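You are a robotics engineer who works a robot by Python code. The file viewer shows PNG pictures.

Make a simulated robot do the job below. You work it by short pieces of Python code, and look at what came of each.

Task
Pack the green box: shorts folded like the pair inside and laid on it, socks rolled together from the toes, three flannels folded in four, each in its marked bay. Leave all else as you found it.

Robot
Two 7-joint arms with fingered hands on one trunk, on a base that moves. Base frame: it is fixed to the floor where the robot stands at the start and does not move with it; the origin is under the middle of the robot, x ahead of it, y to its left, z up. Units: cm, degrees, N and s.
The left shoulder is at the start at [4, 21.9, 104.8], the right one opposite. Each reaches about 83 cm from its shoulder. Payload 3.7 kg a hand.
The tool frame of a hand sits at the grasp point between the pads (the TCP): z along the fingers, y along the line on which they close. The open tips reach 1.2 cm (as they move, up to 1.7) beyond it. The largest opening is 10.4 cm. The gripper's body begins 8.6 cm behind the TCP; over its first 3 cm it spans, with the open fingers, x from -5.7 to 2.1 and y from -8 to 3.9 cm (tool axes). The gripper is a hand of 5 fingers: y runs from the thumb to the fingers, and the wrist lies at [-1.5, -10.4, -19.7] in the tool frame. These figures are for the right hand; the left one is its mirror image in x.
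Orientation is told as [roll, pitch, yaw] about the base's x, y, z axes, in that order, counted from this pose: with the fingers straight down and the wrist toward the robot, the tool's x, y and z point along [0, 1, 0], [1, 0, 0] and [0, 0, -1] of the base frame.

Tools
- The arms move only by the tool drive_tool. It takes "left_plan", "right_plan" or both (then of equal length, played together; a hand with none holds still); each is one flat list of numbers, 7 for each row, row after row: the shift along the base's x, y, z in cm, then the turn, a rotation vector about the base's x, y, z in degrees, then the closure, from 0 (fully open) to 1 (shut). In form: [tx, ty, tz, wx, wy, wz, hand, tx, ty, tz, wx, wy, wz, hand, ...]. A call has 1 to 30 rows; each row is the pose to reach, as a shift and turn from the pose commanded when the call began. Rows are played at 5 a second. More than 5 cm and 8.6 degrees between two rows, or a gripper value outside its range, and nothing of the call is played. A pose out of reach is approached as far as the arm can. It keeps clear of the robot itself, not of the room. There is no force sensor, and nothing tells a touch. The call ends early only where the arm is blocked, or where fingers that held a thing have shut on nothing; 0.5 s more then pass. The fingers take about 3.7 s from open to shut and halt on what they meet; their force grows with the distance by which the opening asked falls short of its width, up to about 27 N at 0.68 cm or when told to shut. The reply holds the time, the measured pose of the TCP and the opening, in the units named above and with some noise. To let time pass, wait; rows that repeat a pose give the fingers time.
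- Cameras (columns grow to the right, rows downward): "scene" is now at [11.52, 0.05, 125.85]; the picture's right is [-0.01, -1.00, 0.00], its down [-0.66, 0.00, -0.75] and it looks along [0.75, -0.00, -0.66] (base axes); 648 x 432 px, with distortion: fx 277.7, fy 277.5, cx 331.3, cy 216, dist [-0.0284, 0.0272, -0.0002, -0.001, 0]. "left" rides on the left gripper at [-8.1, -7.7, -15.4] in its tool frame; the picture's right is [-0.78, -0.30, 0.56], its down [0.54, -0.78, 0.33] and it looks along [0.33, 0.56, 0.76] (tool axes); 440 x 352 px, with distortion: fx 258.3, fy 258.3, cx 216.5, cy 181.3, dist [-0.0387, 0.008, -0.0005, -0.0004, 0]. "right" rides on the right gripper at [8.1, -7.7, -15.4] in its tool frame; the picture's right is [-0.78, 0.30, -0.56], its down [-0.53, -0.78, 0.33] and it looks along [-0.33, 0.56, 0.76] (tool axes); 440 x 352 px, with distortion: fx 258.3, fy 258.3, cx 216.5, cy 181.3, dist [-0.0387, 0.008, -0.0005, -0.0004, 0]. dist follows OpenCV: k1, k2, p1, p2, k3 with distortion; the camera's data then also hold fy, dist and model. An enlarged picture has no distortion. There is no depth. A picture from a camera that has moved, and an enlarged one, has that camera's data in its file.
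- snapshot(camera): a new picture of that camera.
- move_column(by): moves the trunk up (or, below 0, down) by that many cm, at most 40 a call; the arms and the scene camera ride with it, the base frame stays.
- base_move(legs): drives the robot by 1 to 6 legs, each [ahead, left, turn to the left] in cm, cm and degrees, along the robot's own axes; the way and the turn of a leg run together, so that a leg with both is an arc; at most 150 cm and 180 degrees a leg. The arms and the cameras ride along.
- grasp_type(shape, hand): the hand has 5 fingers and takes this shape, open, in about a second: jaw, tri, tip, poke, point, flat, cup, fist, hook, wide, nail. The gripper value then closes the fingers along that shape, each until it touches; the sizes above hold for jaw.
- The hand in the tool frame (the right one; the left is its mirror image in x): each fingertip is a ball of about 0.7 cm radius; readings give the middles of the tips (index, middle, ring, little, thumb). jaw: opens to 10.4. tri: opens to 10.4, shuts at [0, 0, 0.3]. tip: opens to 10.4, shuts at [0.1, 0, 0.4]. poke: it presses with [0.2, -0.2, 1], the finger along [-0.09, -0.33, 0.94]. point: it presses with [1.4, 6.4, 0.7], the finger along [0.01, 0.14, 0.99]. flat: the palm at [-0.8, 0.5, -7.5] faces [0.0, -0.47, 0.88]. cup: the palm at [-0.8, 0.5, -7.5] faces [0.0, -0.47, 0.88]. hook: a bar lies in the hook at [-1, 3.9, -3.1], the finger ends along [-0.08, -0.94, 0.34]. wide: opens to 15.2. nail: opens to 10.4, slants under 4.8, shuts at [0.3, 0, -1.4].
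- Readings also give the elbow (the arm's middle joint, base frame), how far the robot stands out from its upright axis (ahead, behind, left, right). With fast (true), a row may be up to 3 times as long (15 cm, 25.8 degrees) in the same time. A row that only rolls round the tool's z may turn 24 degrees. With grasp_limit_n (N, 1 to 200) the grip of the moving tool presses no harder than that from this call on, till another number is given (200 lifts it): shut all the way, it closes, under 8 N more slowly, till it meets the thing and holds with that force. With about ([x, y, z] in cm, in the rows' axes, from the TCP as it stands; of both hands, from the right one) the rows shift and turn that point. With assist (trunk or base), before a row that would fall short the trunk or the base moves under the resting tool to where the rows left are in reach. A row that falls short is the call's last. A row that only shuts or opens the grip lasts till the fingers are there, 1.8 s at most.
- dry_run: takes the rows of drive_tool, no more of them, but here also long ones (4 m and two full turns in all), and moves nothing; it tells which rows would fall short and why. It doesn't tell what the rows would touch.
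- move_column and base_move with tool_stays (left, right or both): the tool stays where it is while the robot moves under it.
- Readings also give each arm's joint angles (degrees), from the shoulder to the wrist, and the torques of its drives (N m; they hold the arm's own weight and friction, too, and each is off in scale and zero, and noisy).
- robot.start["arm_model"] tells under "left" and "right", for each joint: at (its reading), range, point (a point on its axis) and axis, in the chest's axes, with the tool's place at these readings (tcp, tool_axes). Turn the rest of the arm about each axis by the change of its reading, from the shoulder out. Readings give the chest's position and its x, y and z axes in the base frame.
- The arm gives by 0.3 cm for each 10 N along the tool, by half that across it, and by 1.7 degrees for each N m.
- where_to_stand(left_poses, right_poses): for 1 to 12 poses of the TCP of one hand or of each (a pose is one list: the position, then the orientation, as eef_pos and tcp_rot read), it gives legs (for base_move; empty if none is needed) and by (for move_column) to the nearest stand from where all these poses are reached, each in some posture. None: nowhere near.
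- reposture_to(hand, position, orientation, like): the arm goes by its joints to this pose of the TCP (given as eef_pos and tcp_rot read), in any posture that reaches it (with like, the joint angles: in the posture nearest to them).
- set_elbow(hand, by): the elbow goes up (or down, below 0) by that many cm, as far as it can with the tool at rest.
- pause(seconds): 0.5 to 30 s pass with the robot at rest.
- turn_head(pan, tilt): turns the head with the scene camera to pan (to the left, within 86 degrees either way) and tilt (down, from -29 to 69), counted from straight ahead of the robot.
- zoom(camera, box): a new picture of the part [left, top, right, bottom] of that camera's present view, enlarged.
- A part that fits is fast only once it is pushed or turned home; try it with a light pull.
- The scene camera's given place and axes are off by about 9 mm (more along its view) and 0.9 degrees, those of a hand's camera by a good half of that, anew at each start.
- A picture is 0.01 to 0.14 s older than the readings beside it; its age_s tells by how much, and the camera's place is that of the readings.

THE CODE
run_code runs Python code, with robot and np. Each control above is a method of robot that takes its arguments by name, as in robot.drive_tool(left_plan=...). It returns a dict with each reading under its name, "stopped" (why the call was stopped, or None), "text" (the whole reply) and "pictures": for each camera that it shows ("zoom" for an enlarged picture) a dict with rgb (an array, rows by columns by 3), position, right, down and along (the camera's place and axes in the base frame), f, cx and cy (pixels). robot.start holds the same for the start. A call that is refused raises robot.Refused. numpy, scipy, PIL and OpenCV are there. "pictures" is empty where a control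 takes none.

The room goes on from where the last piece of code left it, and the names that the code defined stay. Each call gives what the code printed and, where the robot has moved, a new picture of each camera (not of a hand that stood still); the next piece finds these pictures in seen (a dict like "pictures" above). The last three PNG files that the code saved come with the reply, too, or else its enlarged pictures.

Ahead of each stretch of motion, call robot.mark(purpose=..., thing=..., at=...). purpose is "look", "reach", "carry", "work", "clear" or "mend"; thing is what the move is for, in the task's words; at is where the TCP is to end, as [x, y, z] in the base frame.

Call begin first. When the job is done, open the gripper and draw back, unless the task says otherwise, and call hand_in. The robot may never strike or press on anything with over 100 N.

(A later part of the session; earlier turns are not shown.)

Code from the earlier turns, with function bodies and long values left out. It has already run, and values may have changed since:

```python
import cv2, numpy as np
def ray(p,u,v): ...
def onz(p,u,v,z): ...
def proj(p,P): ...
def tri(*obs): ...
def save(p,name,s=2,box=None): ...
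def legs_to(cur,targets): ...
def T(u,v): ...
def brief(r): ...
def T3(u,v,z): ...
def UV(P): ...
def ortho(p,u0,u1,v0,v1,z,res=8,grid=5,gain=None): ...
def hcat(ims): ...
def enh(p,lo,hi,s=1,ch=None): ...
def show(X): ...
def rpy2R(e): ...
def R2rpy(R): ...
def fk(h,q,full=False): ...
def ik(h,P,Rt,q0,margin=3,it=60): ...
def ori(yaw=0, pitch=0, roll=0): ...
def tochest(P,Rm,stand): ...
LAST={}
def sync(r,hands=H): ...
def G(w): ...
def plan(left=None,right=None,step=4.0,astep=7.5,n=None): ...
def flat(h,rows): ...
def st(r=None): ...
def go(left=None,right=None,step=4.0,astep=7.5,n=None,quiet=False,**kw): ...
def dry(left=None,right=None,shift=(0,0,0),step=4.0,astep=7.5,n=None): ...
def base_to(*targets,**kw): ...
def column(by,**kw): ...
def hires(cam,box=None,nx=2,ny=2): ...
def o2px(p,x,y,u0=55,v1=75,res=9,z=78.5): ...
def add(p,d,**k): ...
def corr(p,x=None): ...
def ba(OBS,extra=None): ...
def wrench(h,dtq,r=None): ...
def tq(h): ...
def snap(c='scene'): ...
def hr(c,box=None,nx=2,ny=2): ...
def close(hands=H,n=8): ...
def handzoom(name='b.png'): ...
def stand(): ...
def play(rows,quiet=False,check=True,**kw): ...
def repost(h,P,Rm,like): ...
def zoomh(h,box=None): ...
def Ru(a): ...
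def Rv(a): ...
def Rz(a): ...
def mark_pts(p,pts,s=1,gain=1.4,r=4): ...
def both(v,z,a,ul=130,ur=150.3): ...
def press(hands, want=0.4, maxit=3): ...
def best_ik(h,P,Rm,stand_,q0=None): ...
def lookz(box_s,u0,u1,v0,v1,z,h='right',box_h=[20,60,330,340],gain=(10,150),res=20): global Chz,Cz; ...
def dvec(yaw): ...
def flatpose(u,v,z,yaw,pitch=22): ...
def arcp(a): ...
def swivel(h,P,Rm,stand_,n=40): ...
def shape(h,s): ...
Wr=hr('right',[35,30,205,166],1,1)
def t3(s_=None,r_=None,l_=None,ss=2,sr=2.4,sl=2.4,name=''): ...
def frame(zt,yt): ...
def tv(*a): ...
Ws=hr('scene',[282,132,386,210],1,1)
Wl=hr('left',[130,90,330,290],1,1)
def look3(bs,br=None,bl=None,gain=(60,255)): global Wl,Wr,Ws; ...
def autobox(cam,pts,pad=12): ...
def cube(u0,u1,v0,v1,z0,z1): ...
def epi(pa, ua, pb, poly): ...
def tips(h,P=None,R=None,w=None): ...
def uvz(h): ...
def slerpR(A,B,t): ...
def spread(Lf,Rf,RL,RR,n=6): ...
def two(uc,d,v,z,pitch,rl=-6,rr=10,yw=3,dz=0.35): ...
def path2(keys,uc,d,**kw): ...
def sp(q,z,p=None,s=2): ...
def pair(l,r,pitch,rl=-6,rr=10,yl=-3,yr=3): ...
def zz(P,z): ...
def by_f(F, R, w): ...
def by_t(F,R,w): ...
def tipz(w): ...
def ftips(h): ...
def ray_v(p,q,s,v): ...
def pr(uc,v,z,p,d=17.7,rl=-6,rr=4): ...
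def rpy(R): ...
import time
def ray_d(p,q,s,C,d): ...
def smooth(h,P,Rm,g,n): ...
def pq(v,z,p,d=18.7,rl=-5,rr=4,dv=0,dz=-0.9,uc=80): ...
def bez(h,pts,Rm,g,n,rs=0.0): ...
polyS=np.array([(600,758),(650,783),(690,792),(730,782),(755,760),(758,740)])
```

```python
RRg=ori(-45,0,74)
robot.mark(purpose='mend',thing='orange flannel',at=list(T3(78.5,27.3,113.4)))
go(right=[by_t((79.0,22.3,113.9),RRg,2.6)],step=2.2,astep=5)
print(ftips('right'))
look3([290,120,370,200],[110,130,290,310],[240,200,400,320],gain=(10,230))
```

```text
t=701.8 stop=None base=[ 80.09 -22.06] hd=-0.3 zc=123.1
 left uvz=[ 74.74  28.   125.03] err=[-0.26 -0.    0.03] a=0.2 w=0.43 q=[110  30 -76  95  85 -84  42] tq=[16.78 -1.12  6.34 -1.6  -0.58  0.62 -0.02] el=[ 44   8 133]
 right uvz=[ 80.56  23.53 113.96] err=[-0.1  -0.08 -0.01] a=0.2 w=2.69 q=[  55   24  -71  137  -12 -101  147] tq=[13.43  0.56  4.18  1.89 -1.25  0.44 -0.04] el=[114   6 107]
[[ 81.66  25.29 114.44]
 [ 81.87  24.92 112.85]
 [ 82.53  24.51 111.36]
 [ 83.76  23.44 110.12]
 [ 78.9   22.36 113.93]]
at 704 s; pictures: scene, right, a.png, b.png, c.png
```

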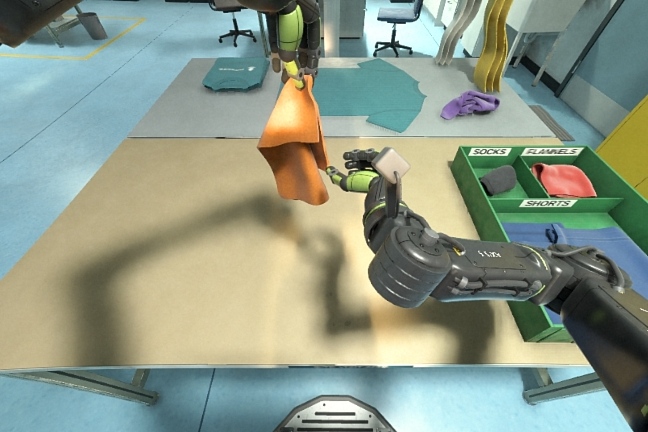

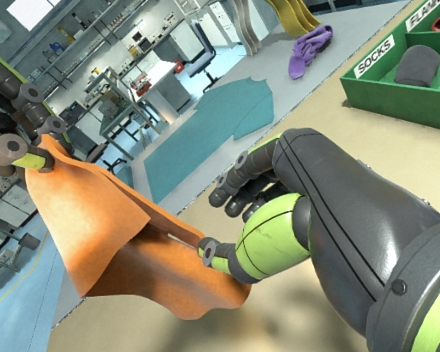

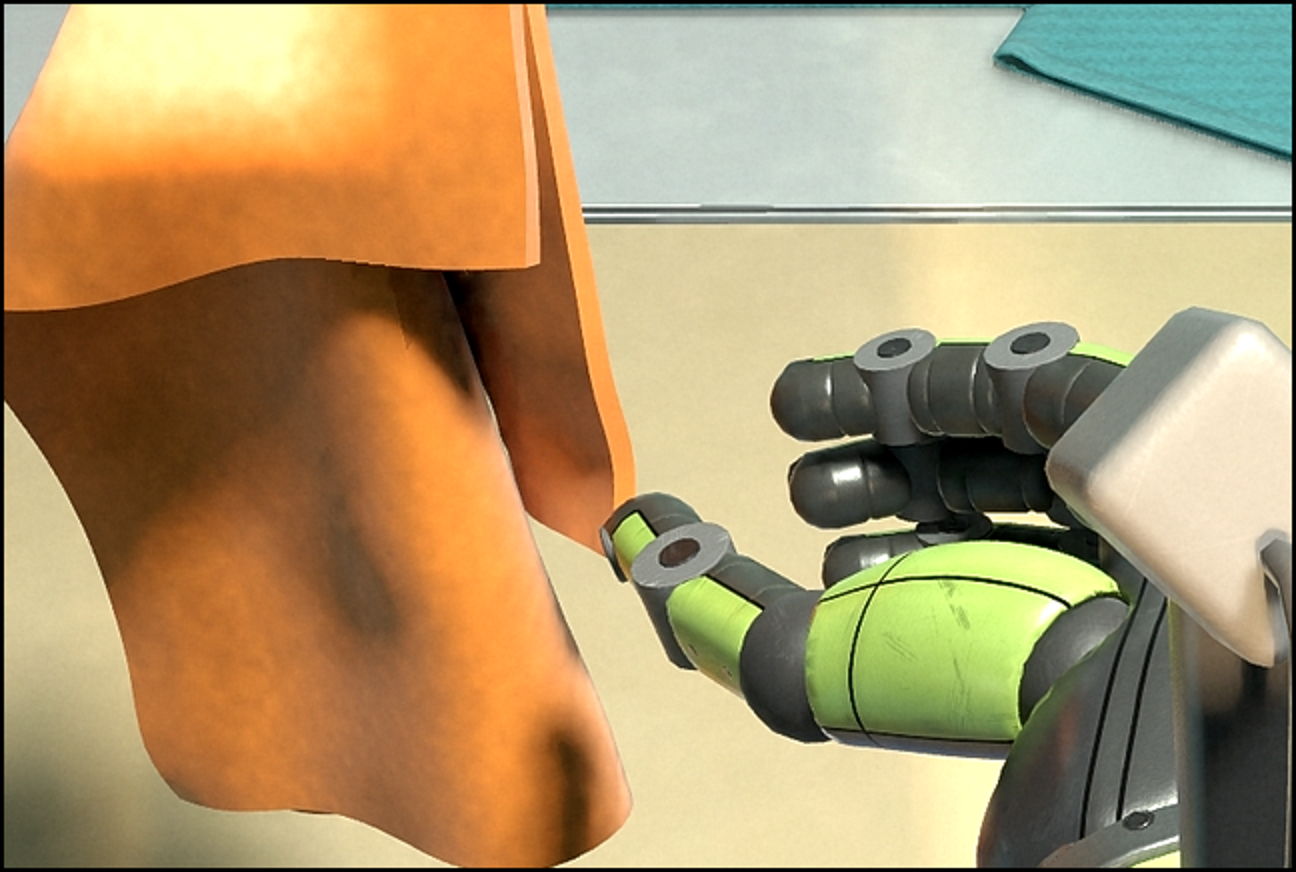

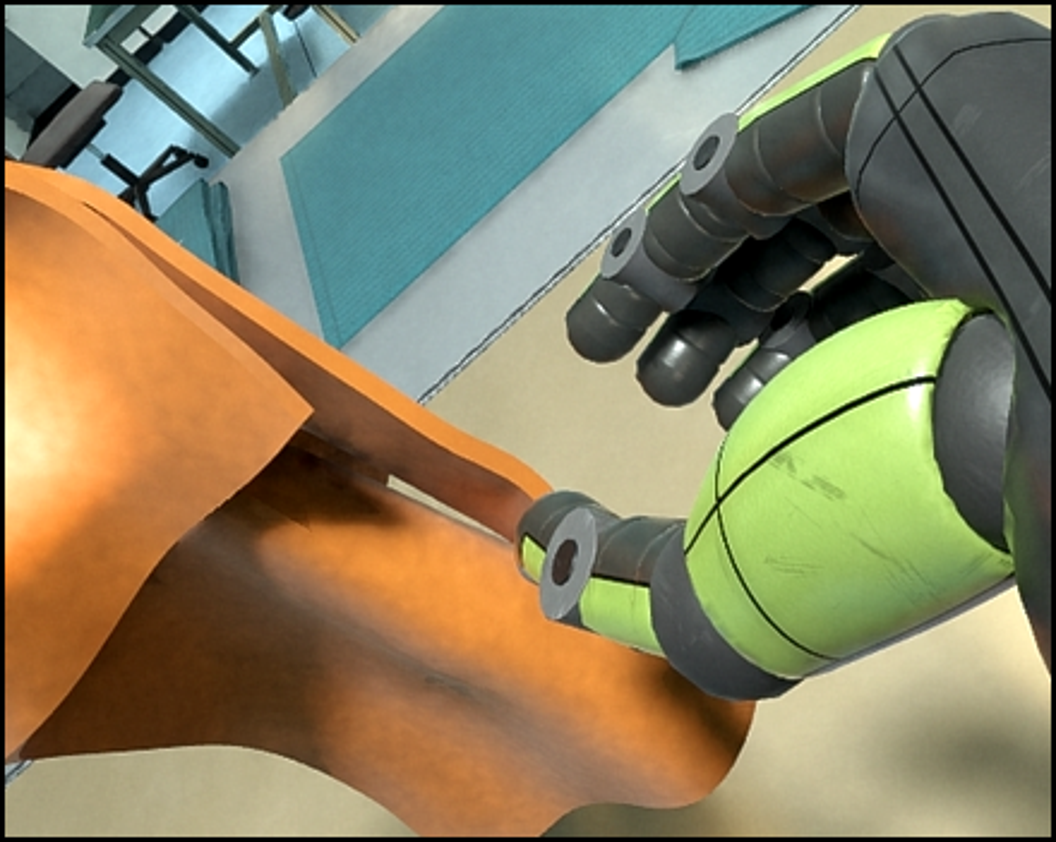

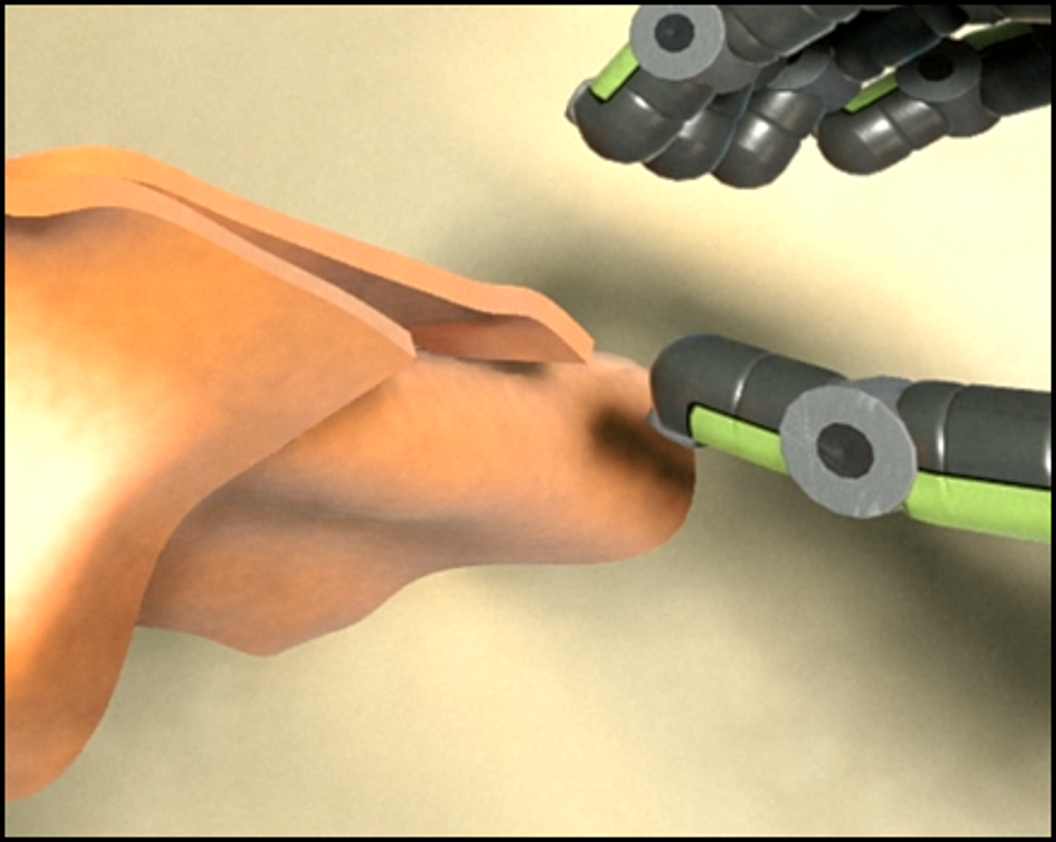

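```python
t3((650,538),(558,535),(703,388),name='thumb')
t3((650,538),None,(703,388),name='thumb s+l')
t3(None,(558,535),(703,388),name='thumb r+l')
t3((810,402),(602,325),(626,116),name='index')
t3((535,266),(312,412),(414,355),name='UL')
polyS=np.array([(624,555),(624,480),(612,420),(595,350),(580,260),(560,150)])
polyR=np.array([(570,540),(545,492),(510,466),(450,440),(380,394),(300,338)])
for q in [(588,353),(560,322),(530,300),(490,293),(430,270),(350,237)]:
    epi(Wl,np.array(q)/2.4,Ws,polyS/2);epi(Wl,np.array(q)/2.4,Wr,polyR/2.4)
print('slit end');t3((484,385),(388,481))
t3((526,512),(455,510))
```

```text
thumb [ 79.25  22.21 114.22] [0.16, 0.25, 0.24]
thumb s+l [ 79.14  22.07 114.55] [0.11, 0.11]
thumb r+l [ 79.23  22.25 113.98] [0.22, 0.22]
index [ 81.9   25.18 114.66] [0.2, 0.18, 0.15]
UL [ 77.37  24.79 117.53] [0.3, 0.38, 0.38]
[ 78.51  23.   116.97] 0.0
[ 78.6   24.22 111.94] 0.23
[ 78.6   23.83 115.66] 0.0
[ 78.56  24.92 111.38] 0.05
[ 78.59  24.49 115.1 ] 0.0
[ 78.51  25.55 111.17] 0.0
[ 78.35  24.67 116.3 ] 0.0
[ 78.16  26.42 110.22] 0.0
[ 78.14  25.12 117.6 ] 0.0
[ 77.79  27.83 109.27] 0.0
[ 77.88  25.85 118.85] 0.0
[ 77.28  29.97 107.97] 0.0
slit end
 [ 76.19  27.91 113.19] [0.01, 0.01]
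 [ 77.05  26.16 112.27] [0.45, 0.45]
at 704 s; pictures: none, as the robot has not moved
```

```python
go(right=[by_t((77.75,24.3,113.65),ori(-44,0,74),2.5),by_t((76.95,26.7,113.15),ori(-43,0,74),2.2)],step=0.9)
print(ftips('right'))
look3([290,120,370,200],[110,130,290,310],[240,190,400,310],gain=(10,230))
```

```text
t=705.9 stop=None base=[ 80.09 -22.06] hd=-0.3 zc=123.2
 left uvz=[ 74.74  28.   125.01] err=[-0.26 -0.    0.01] a=0.2 w=0.43 q=[110  30 -76  95  85 -84  42] tq=[16.89 -0.85  6.39 -1.54 -0.56  0.55  0.  ] el=[ 44   8 133]
 right uvz=[ 78.37  27.85 113.18] err=[-0.05 -0.07 -0.04] a=0.3 w=2.03 q=[ 56  23 -70 128  -9 -91 147] tq=[15.35 -0.43  4.39  1.79 -1.32  0.29 -0.1 ] el=[113   7 107]
[[ 79.17  29.46 113.64]
 [ 79.48  29.32 112.03]
 [ 80.2   28.63 110.56]
 [ 81.44  27.66 109.39]
 [ 77.02  26.85 113.13]]
at 708 s; pictures: scene, right, a.png, b.png, c.png
```

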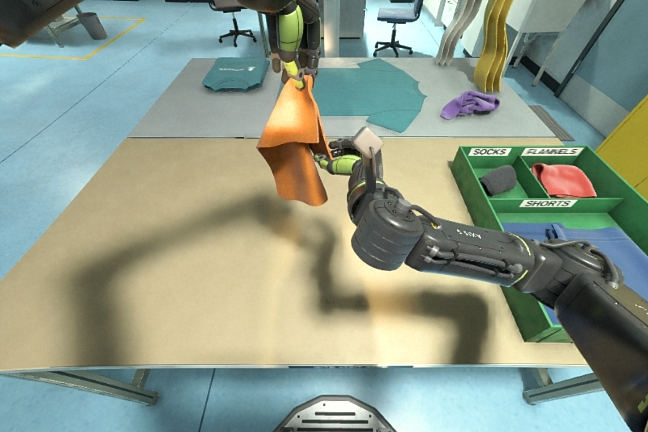

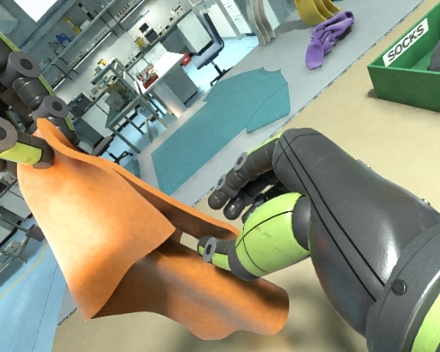

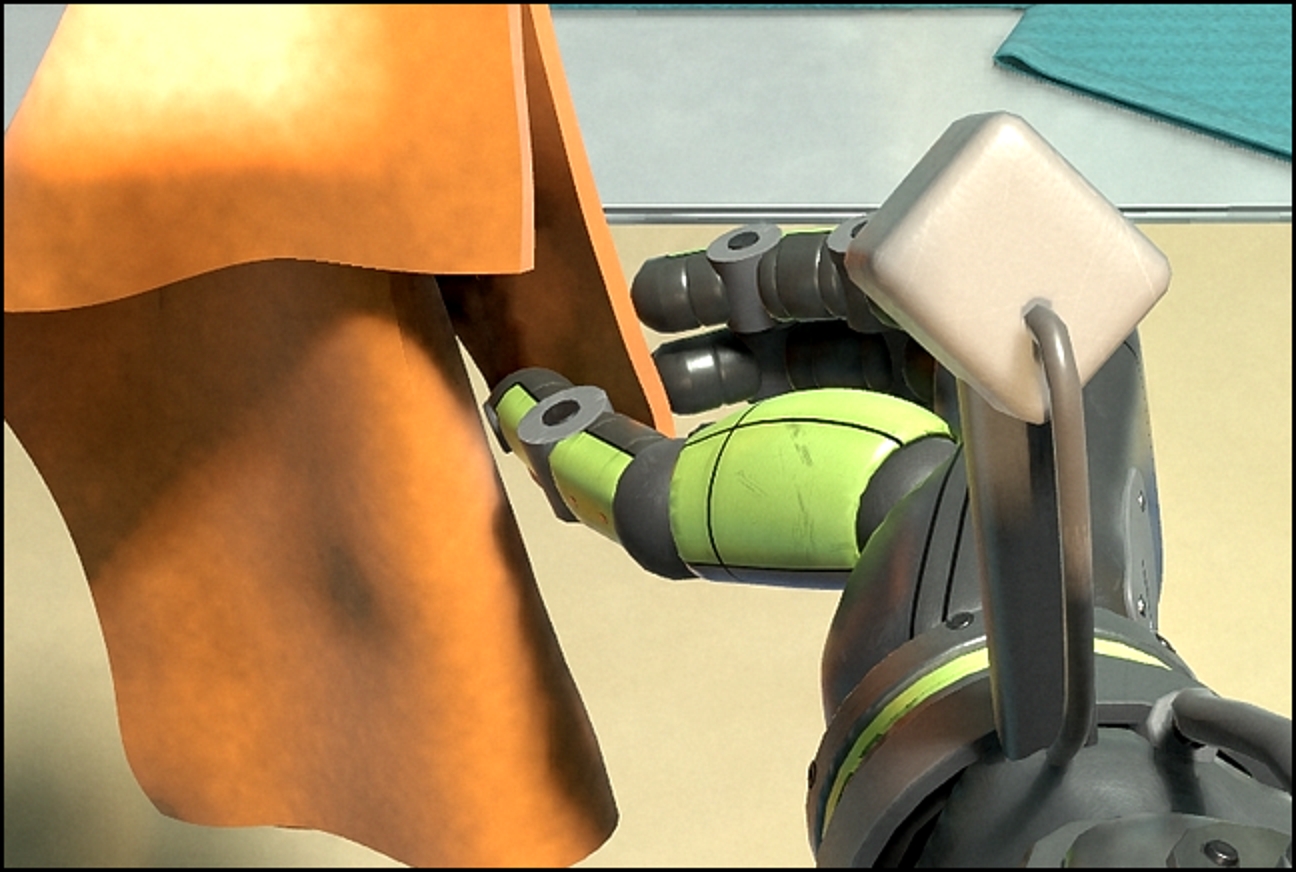

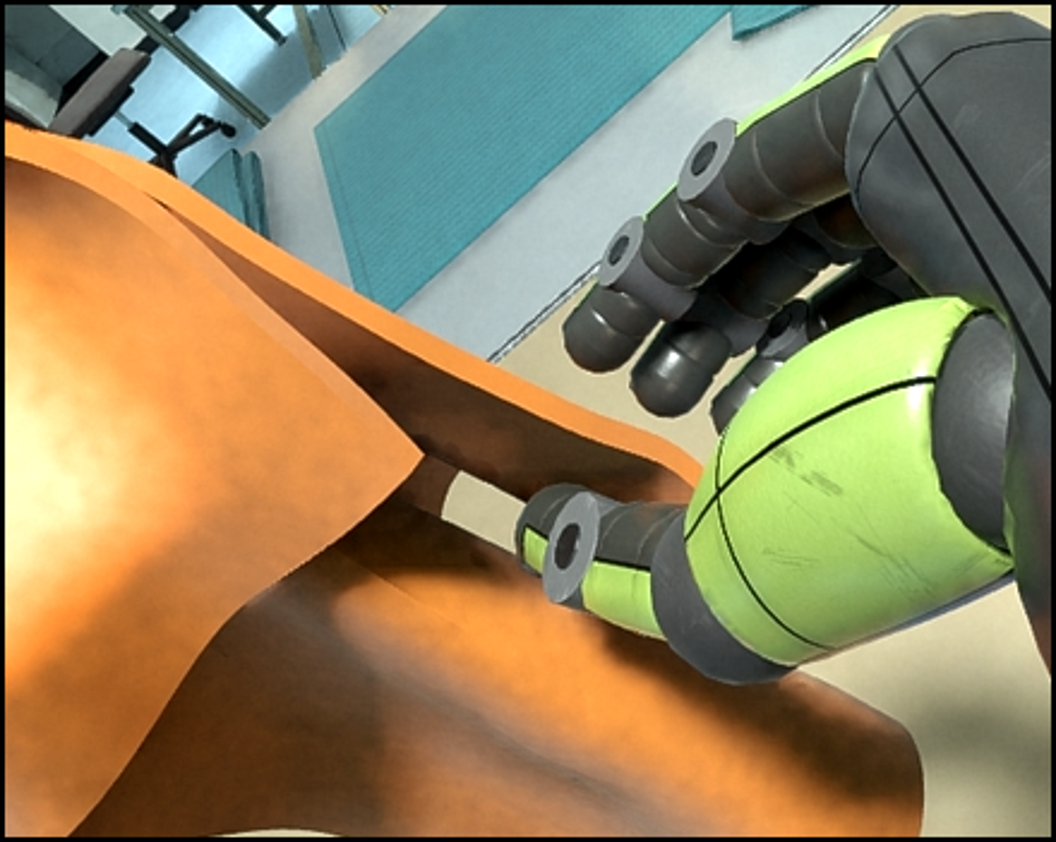

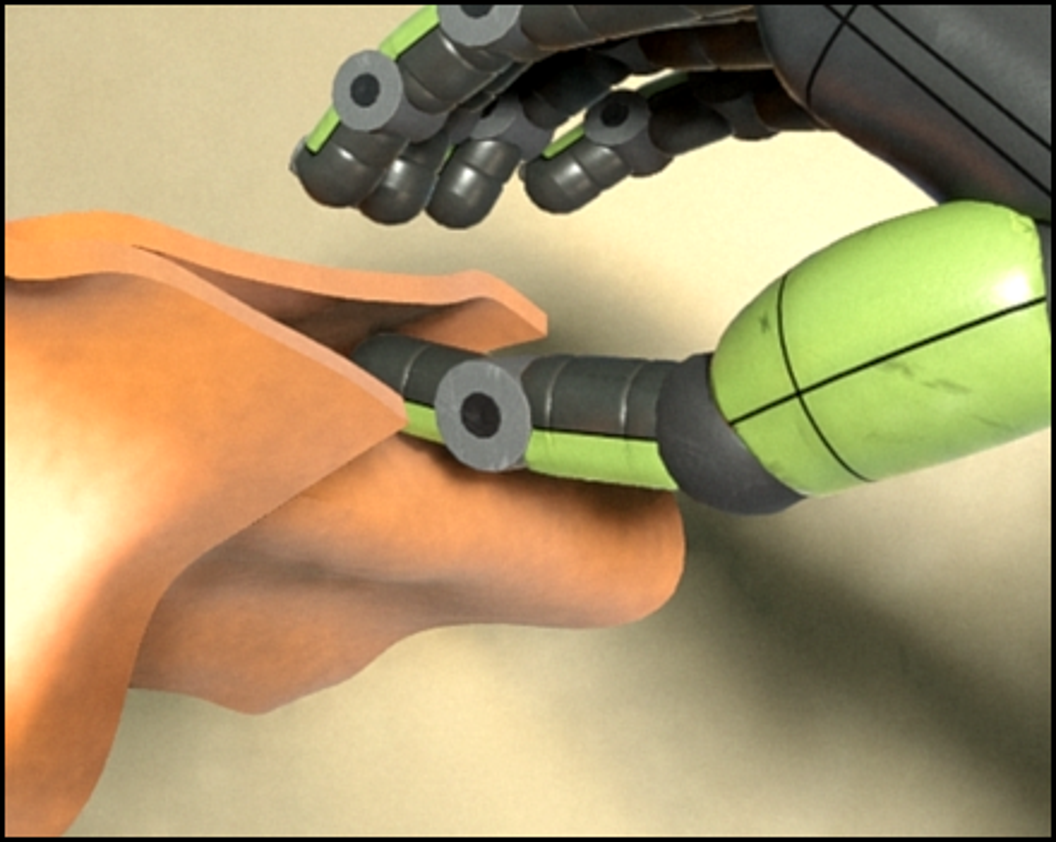

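```python
polyS=np.array([(668,470),(664,420),(645,360),(620,300),(595,225),(570,130),(545,30)])
polyR=np.array([(730,500),(695,470),(660,447),(600,428),(520,392),(420,340),(300,278)])
for q in [(546,325),(510,298),(475,282),(430,290),(350,283),(270,268)]:
    epi(Wl,np.array(q)/2.4,Ws,polyS/2);epi(Wl,np.array(q)/2.4,Wr,polyR/2.4)
t3((535,412),(558,528),(392,385),name='thumb')
```

```text
[ 79.16  24.27 116.44] 0.0
[ 79.14  23.28 120.07] 0.0
[ 79.18  25.12 115.66] 0.0
[ 79.17  24.75 116.91] 0.0
[ 79.07  25.7  115.58] 0.0
[ 79.07  25.69 115.6 ] 0.0
[ 78.59  25.62 117.18] 0.0
[ 78.63  25.02 118.94] 0.0
[ 78.06  25.81 119.3 ] 0.0
[ 78.13  25.64 119.79] 0.05
[ 77.67  26.08 121.07] 0.0
[ 77.65  26.85 119.39] 0.1
thumb [ 77.11  26.47 113.61] [0.1, 0.21, 0.26]
at 708 s; pictures: none, as the robot has not moved
```

```python
C=np.array(LAST['left_eef_pos'])
d0=np.linalg.norm(T3(78.6,24.6,111.7)-C);print(d0)
print(ray_d(Wl,(546,325),2.4,C,d0)[1])
for q,d in [((475,282),d0-1.8),((430,290),d0-3.2)]:print(ray_d(Wl,q,2.4,C,d)[1])
print(sp((392,385),113.6,Wl,2.4))
```

```text
14.267927503873137
[ 79.2  25.6 111.7]
[ 79.1  26.4 113.4]
[ 78.5  26.5 114.7]
[76.86 26.4 ]
at 708 s; pictures: none, as the robot has not moved
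```

```python
go(right=[(T3(77.85,28.2,113.3),None,G(1.9)),(T3(77.7,28.05,113.3),None,1.0),(None,None,1.0)],n=[2,5,2])
look3([290,120,370,200],[110,130,290,310],[240,190,400,310],gain=(10,230))
```

```text
t=711.5 stop=None base=[ 80.09 -22.06] hd=-0.3 zc=123.2
 left uvz=[ 74.75  28.   125.  ] err=[-0.25 -0.    0.  ] a=0.2 w=0.43 q=[110  30 -76  95  85 -84  42] tq=[17.18 -0.89  6.68 -1.74 -0.65  0.56 -0.06] el=[ 44   8 133]
 right uvz=[ 77.62  27.99 113.33] err=[-0.08 -0.06  0.03] a=0.3 w=0.16 q=[ 56  21 -70 126 -10 -91 147] tq=[14.64  0.2   4.24  1.79 -1.23  0.25 -0.07] el=[112   7 107]
at 713 s; pictures: scene, right, a.png, b.png, c.png
```

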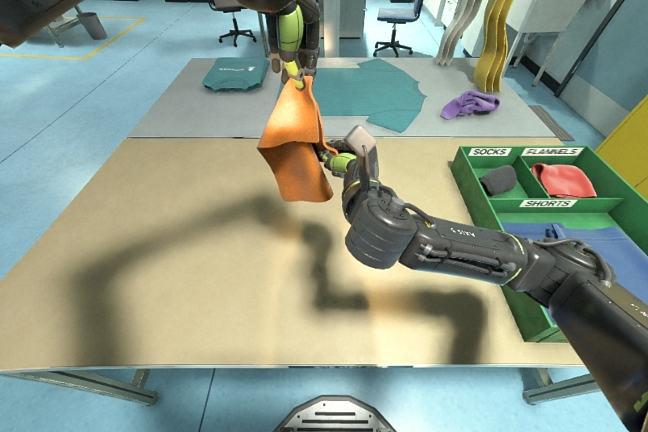

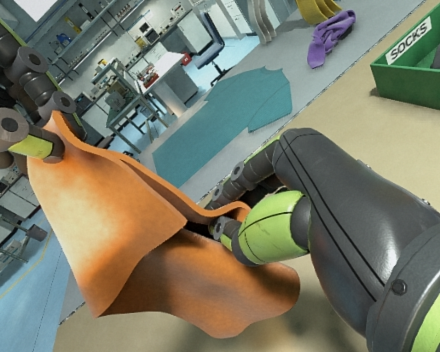

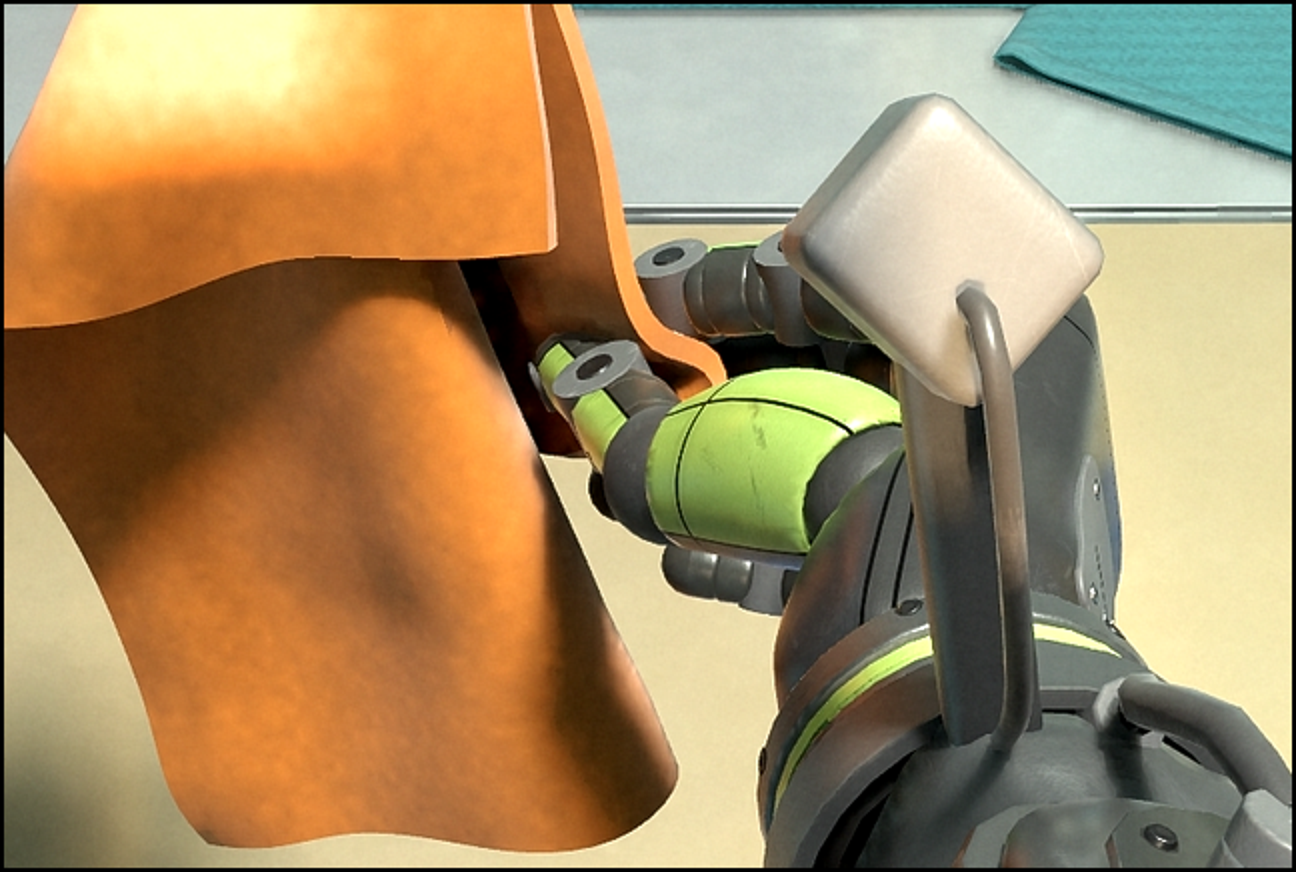

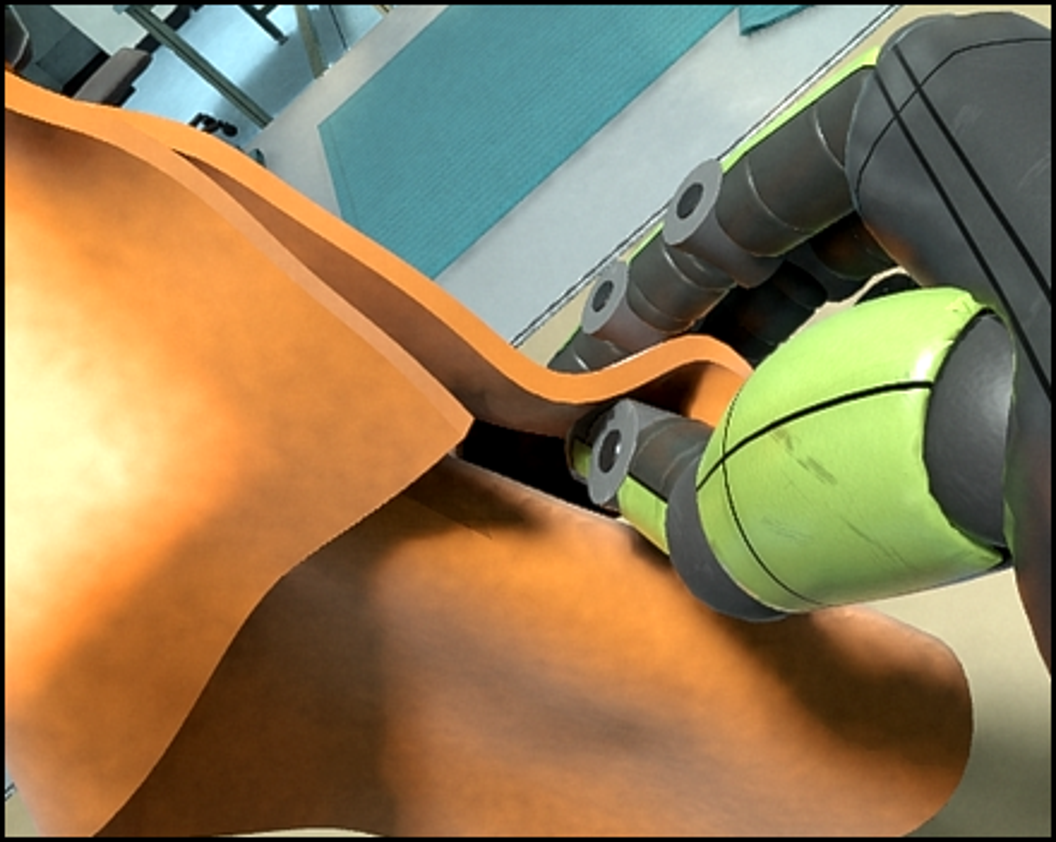

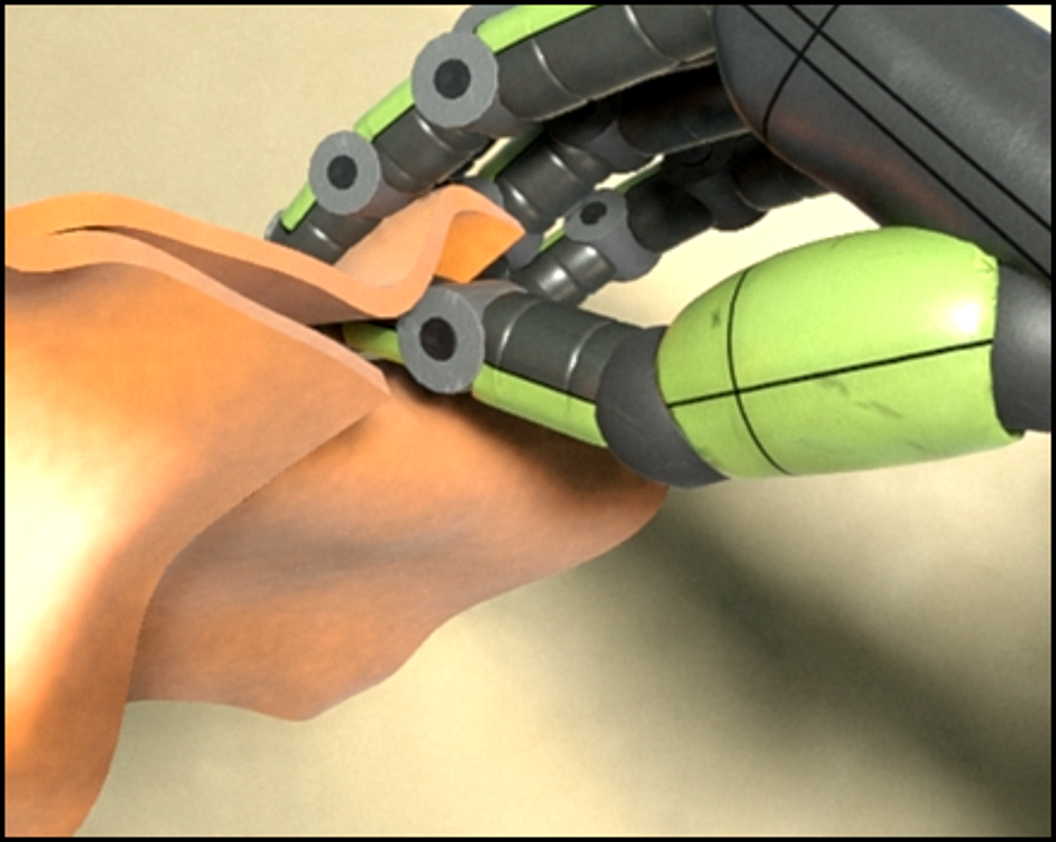

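```python
robot.mark(purpose='mend',thing='orange flannel',at=list(T3(87,32,128)))
kl,kr=spread((72.5,29,122),(84,30,124),ori(-12,0,-22),ori(-15,3,28),n=6)
for a,b in zip(kl,kr):print(np.round(UV(a[0]),1),round(a[0][2],1),np.round(UV(b[0]),1),round(b[0][2],1))
dry(left=kl,right=kr,step=3,astep=6)
go(left=kl,right=kr,step=3,astep=6)
go(left=[(None,None,G(4.0))],n=[6])
look3([255,40,405,230],[0,100,280,352],[130,130,440,352],gain=(10,230))
```

```text
[74.6 28.2] 124.5 [79.9 28.5] 114.3
[74.2 28.3] 124.0 [81.5 28.8] 115.8
[73.8 28.5] 123.5 [82.8 29.2] 117.5
[73.3 28.7] 123.0 [83.6 29.5] 119.4
[72.9 28.8] 122.5 [84.1 29.8] 121.6
[72.5 29. ] 122.0 [84. 30.] 124.0
12 rows: every row is in reach
left fingertips at the last pose, as now bent (base frame): [[125.8, 14.4, 121.8], [124.3, 14.5, 121.3], [122.6, 14.5, 121.1], [120.9, 15.3, 121.6], [124.8, 13.2, 122.1]]
right fingertips at the last pose, as now bent (base frame): [[136.0, 13.8, 124.0], [137.6, 13.3, 123.1], [138.6, 12.2, 122.7], [140.5, 11.7, 123.1], [136.5, 12.6, 123.9]]
t=715.6 stop=None base=[ 80.09 -22.06] hd=-0.3 zc=123.2
 left uvz=[ 72.38  28.95 122.22] err=[-0.12 -0.05  0.22] a=0.5 w=0.12 q=[100  42 -71 101  86 -74  57] tq=[15.3   1.14  5.59 -1.5  -0.9  -0.38 -0.26] el=[ 39   6 128]
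 right uvz=[ 83.67  29.81 123.91] err=[-0.33 -0.19 -0.09] a=0.5 w=0.16 q=[ 91  28 -57 107  58 -96  91] tq=[19.26  2.62  5.75 -1.75 -1.8  -0.24 -0.07] el=[115  11 125]
t=719.2 stop=None base=[ 80.09 -22.06] hd=-0.3 zc=123.2
 left uvz=[ 72.34  28.99 122.09] err=[-0.16 -0.01  0.09] a=0.1 w=3.82 q=[100  42 -72 101  86 -74  57] tq=[16.4  -1.45  6.48 -1.14 -0.48  0.8  -0.05] el=[ 39   6 128]
 right uvz=[ 83.88  29.94 123.98] err=[-0.12 -0.06 -0.02] a=0.0 w=0.16 q=[ 91  28 -57 107  58 -96  91] tq=[18.49  0.62  5.06 -1.08 -0.9   0.52 -0.01] el=[116  11 125]
at 721 s; pictures: scene, right, left, a.png, b.png, c.png
```

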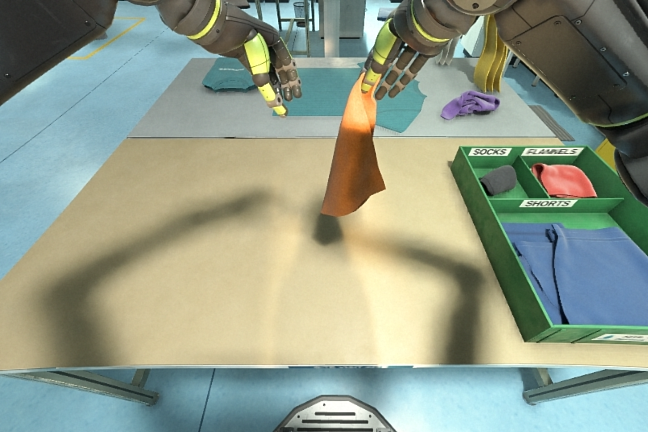

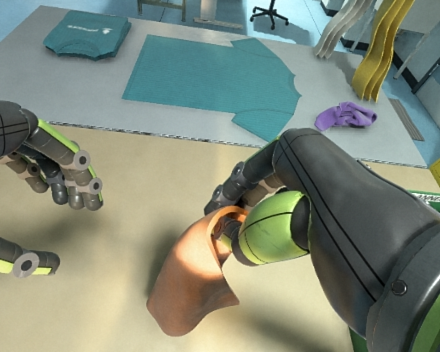

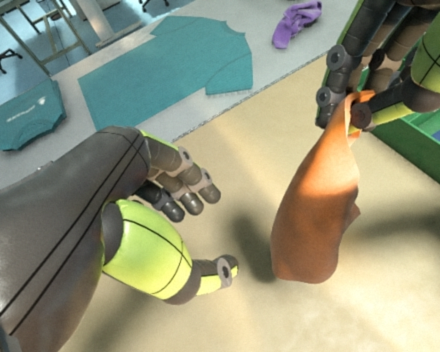

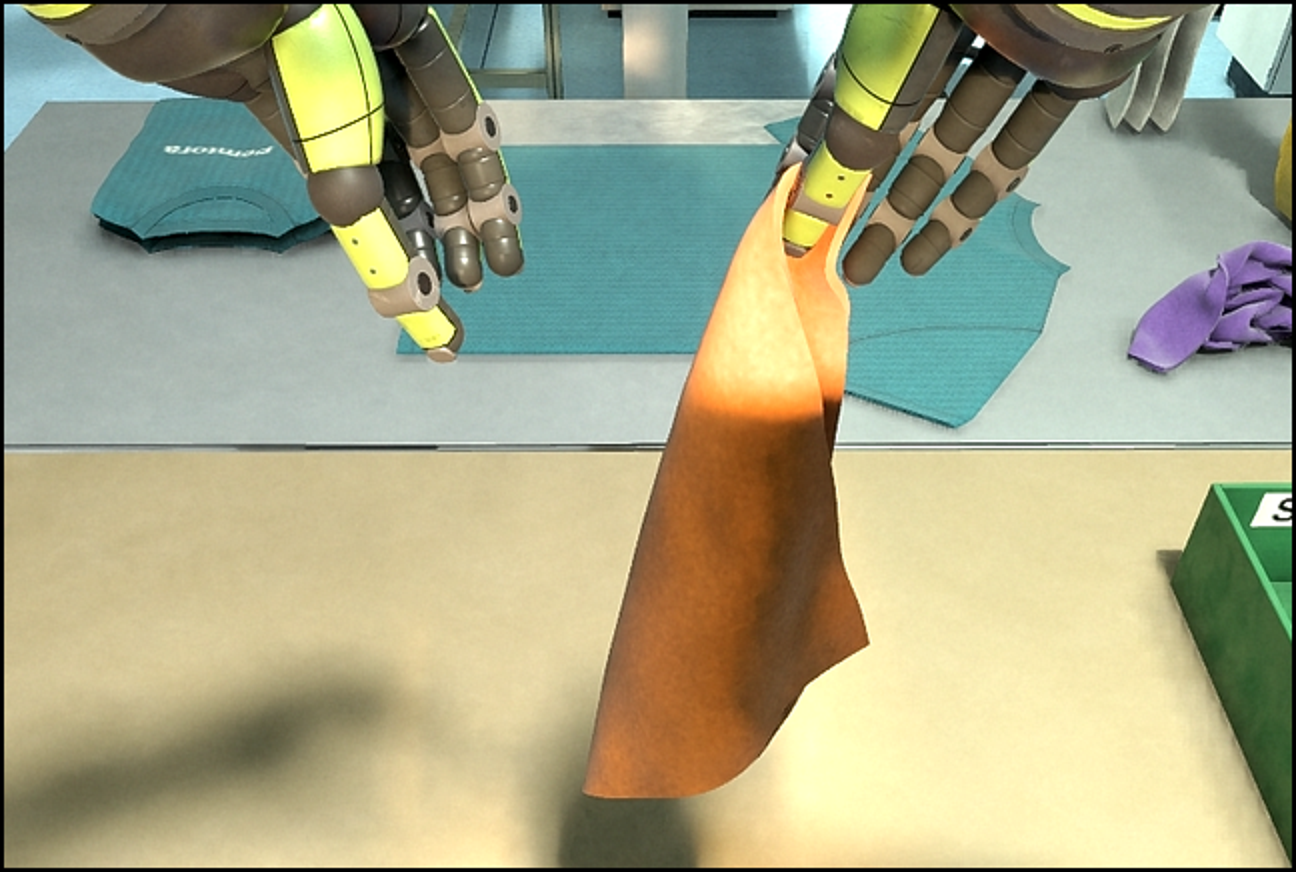

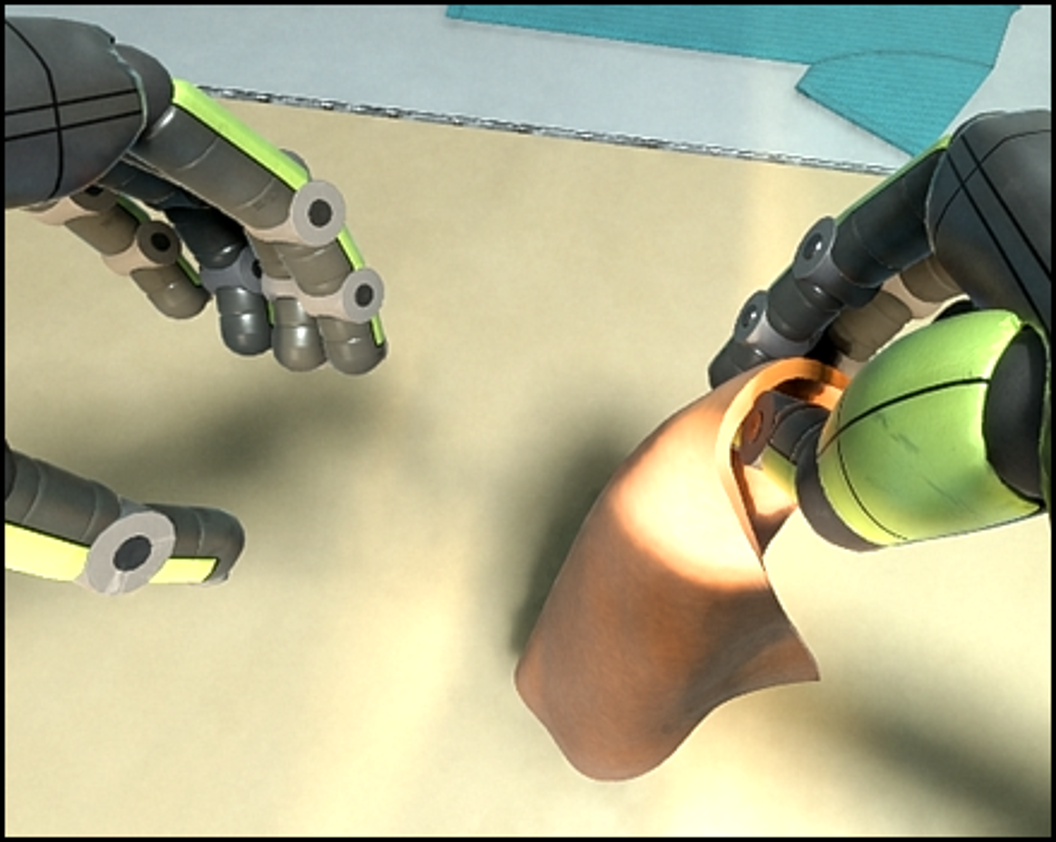

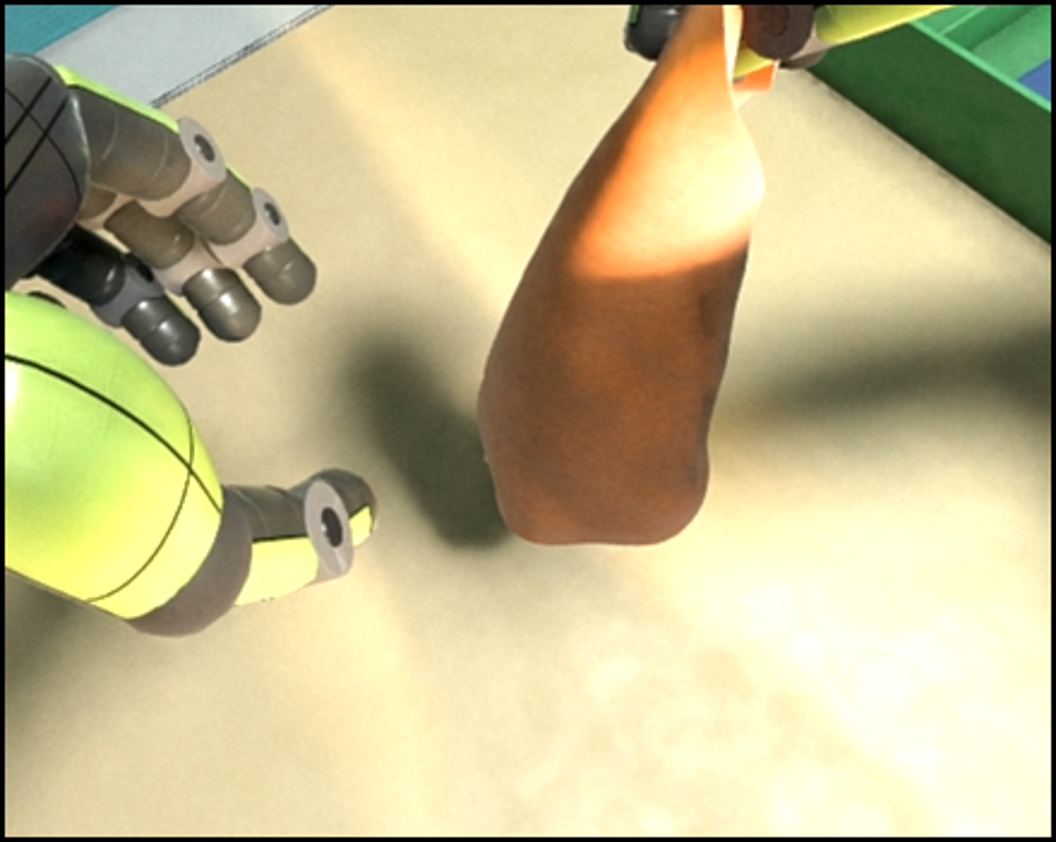

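```python
kr=smooth('right',T3(88,32,127),ori(-20,0,-22),None,16)
kl=bez('left',[(69,25,114),(73,21,108)],ori(20,0,-78),G(3.6),16)
dry(left=kl,right=kr,step=4.9,astep=8.4)
```

```text
16 rows: every row is in reach
left fingertips at the last pose, as now bent (base frame): [[124.2, 8.2, 108.6], [123.8, 8.1, 106.9], [123.1, 8.0, 105.3], [121.6, 7.8, 104.1], [125.1, 2.7, 108.0]]
right fingertips at the last pose, as now bent (base frame): [[140.7, 15.2, 126.4], [142.1, 14.5, 127.1], [143.0, 13.3, 127.9], [143.9, 13.1, 129.7], [140.7, 14.1, 127.1]]
at 724 s; pictures: scene
```

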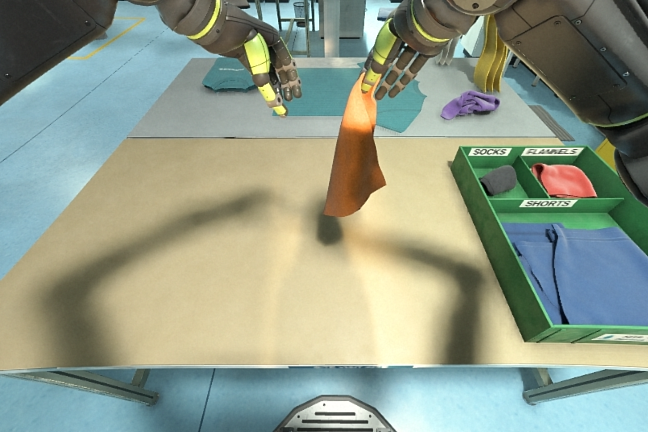

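```python
kr=bez('right',[(88,32,127)],ori(-20,0,-22),None,18,0.2)
kl=bez('left',[(67,24,112),(73,21,108)],ori(20,0,-78),G(3.6),18)
go(left=kl,right=kr,step=4.9,astep=8.4)
time.sleep(2)
look3([290,40,450,225],[0,100,280,352],[160,60,440,320],gain=(10,230))
```

```text
t=729.3 stop=None base=[ 80.09 -22.06] hd=-0.3 zc=123.1
 left uvz=[ 72.81  20.91 108.07] err=[-0.19 -0.09  0.07] a=0.2 w=3.59 q=[ 30  60 -55 138  -8 -39 149] tq=[ 9.3   4.69  5.15  4.2  -0.75  0.46 -0.14] el=[ 32  -9 109]
 right uvz=[ 87.9   31.93 127.  ] err=[-0.1  -0.07  0.  ] a=0.2 w=0.16 q=[ 124    5 -100   66   82 -107   63] tq=[19.47  2.78  3.28 -3.38 -1.03 -0.1   0.01] el=[103   8 141]
at 730 s; pictures: scene, right, left, a.png, b.png, c.png
```

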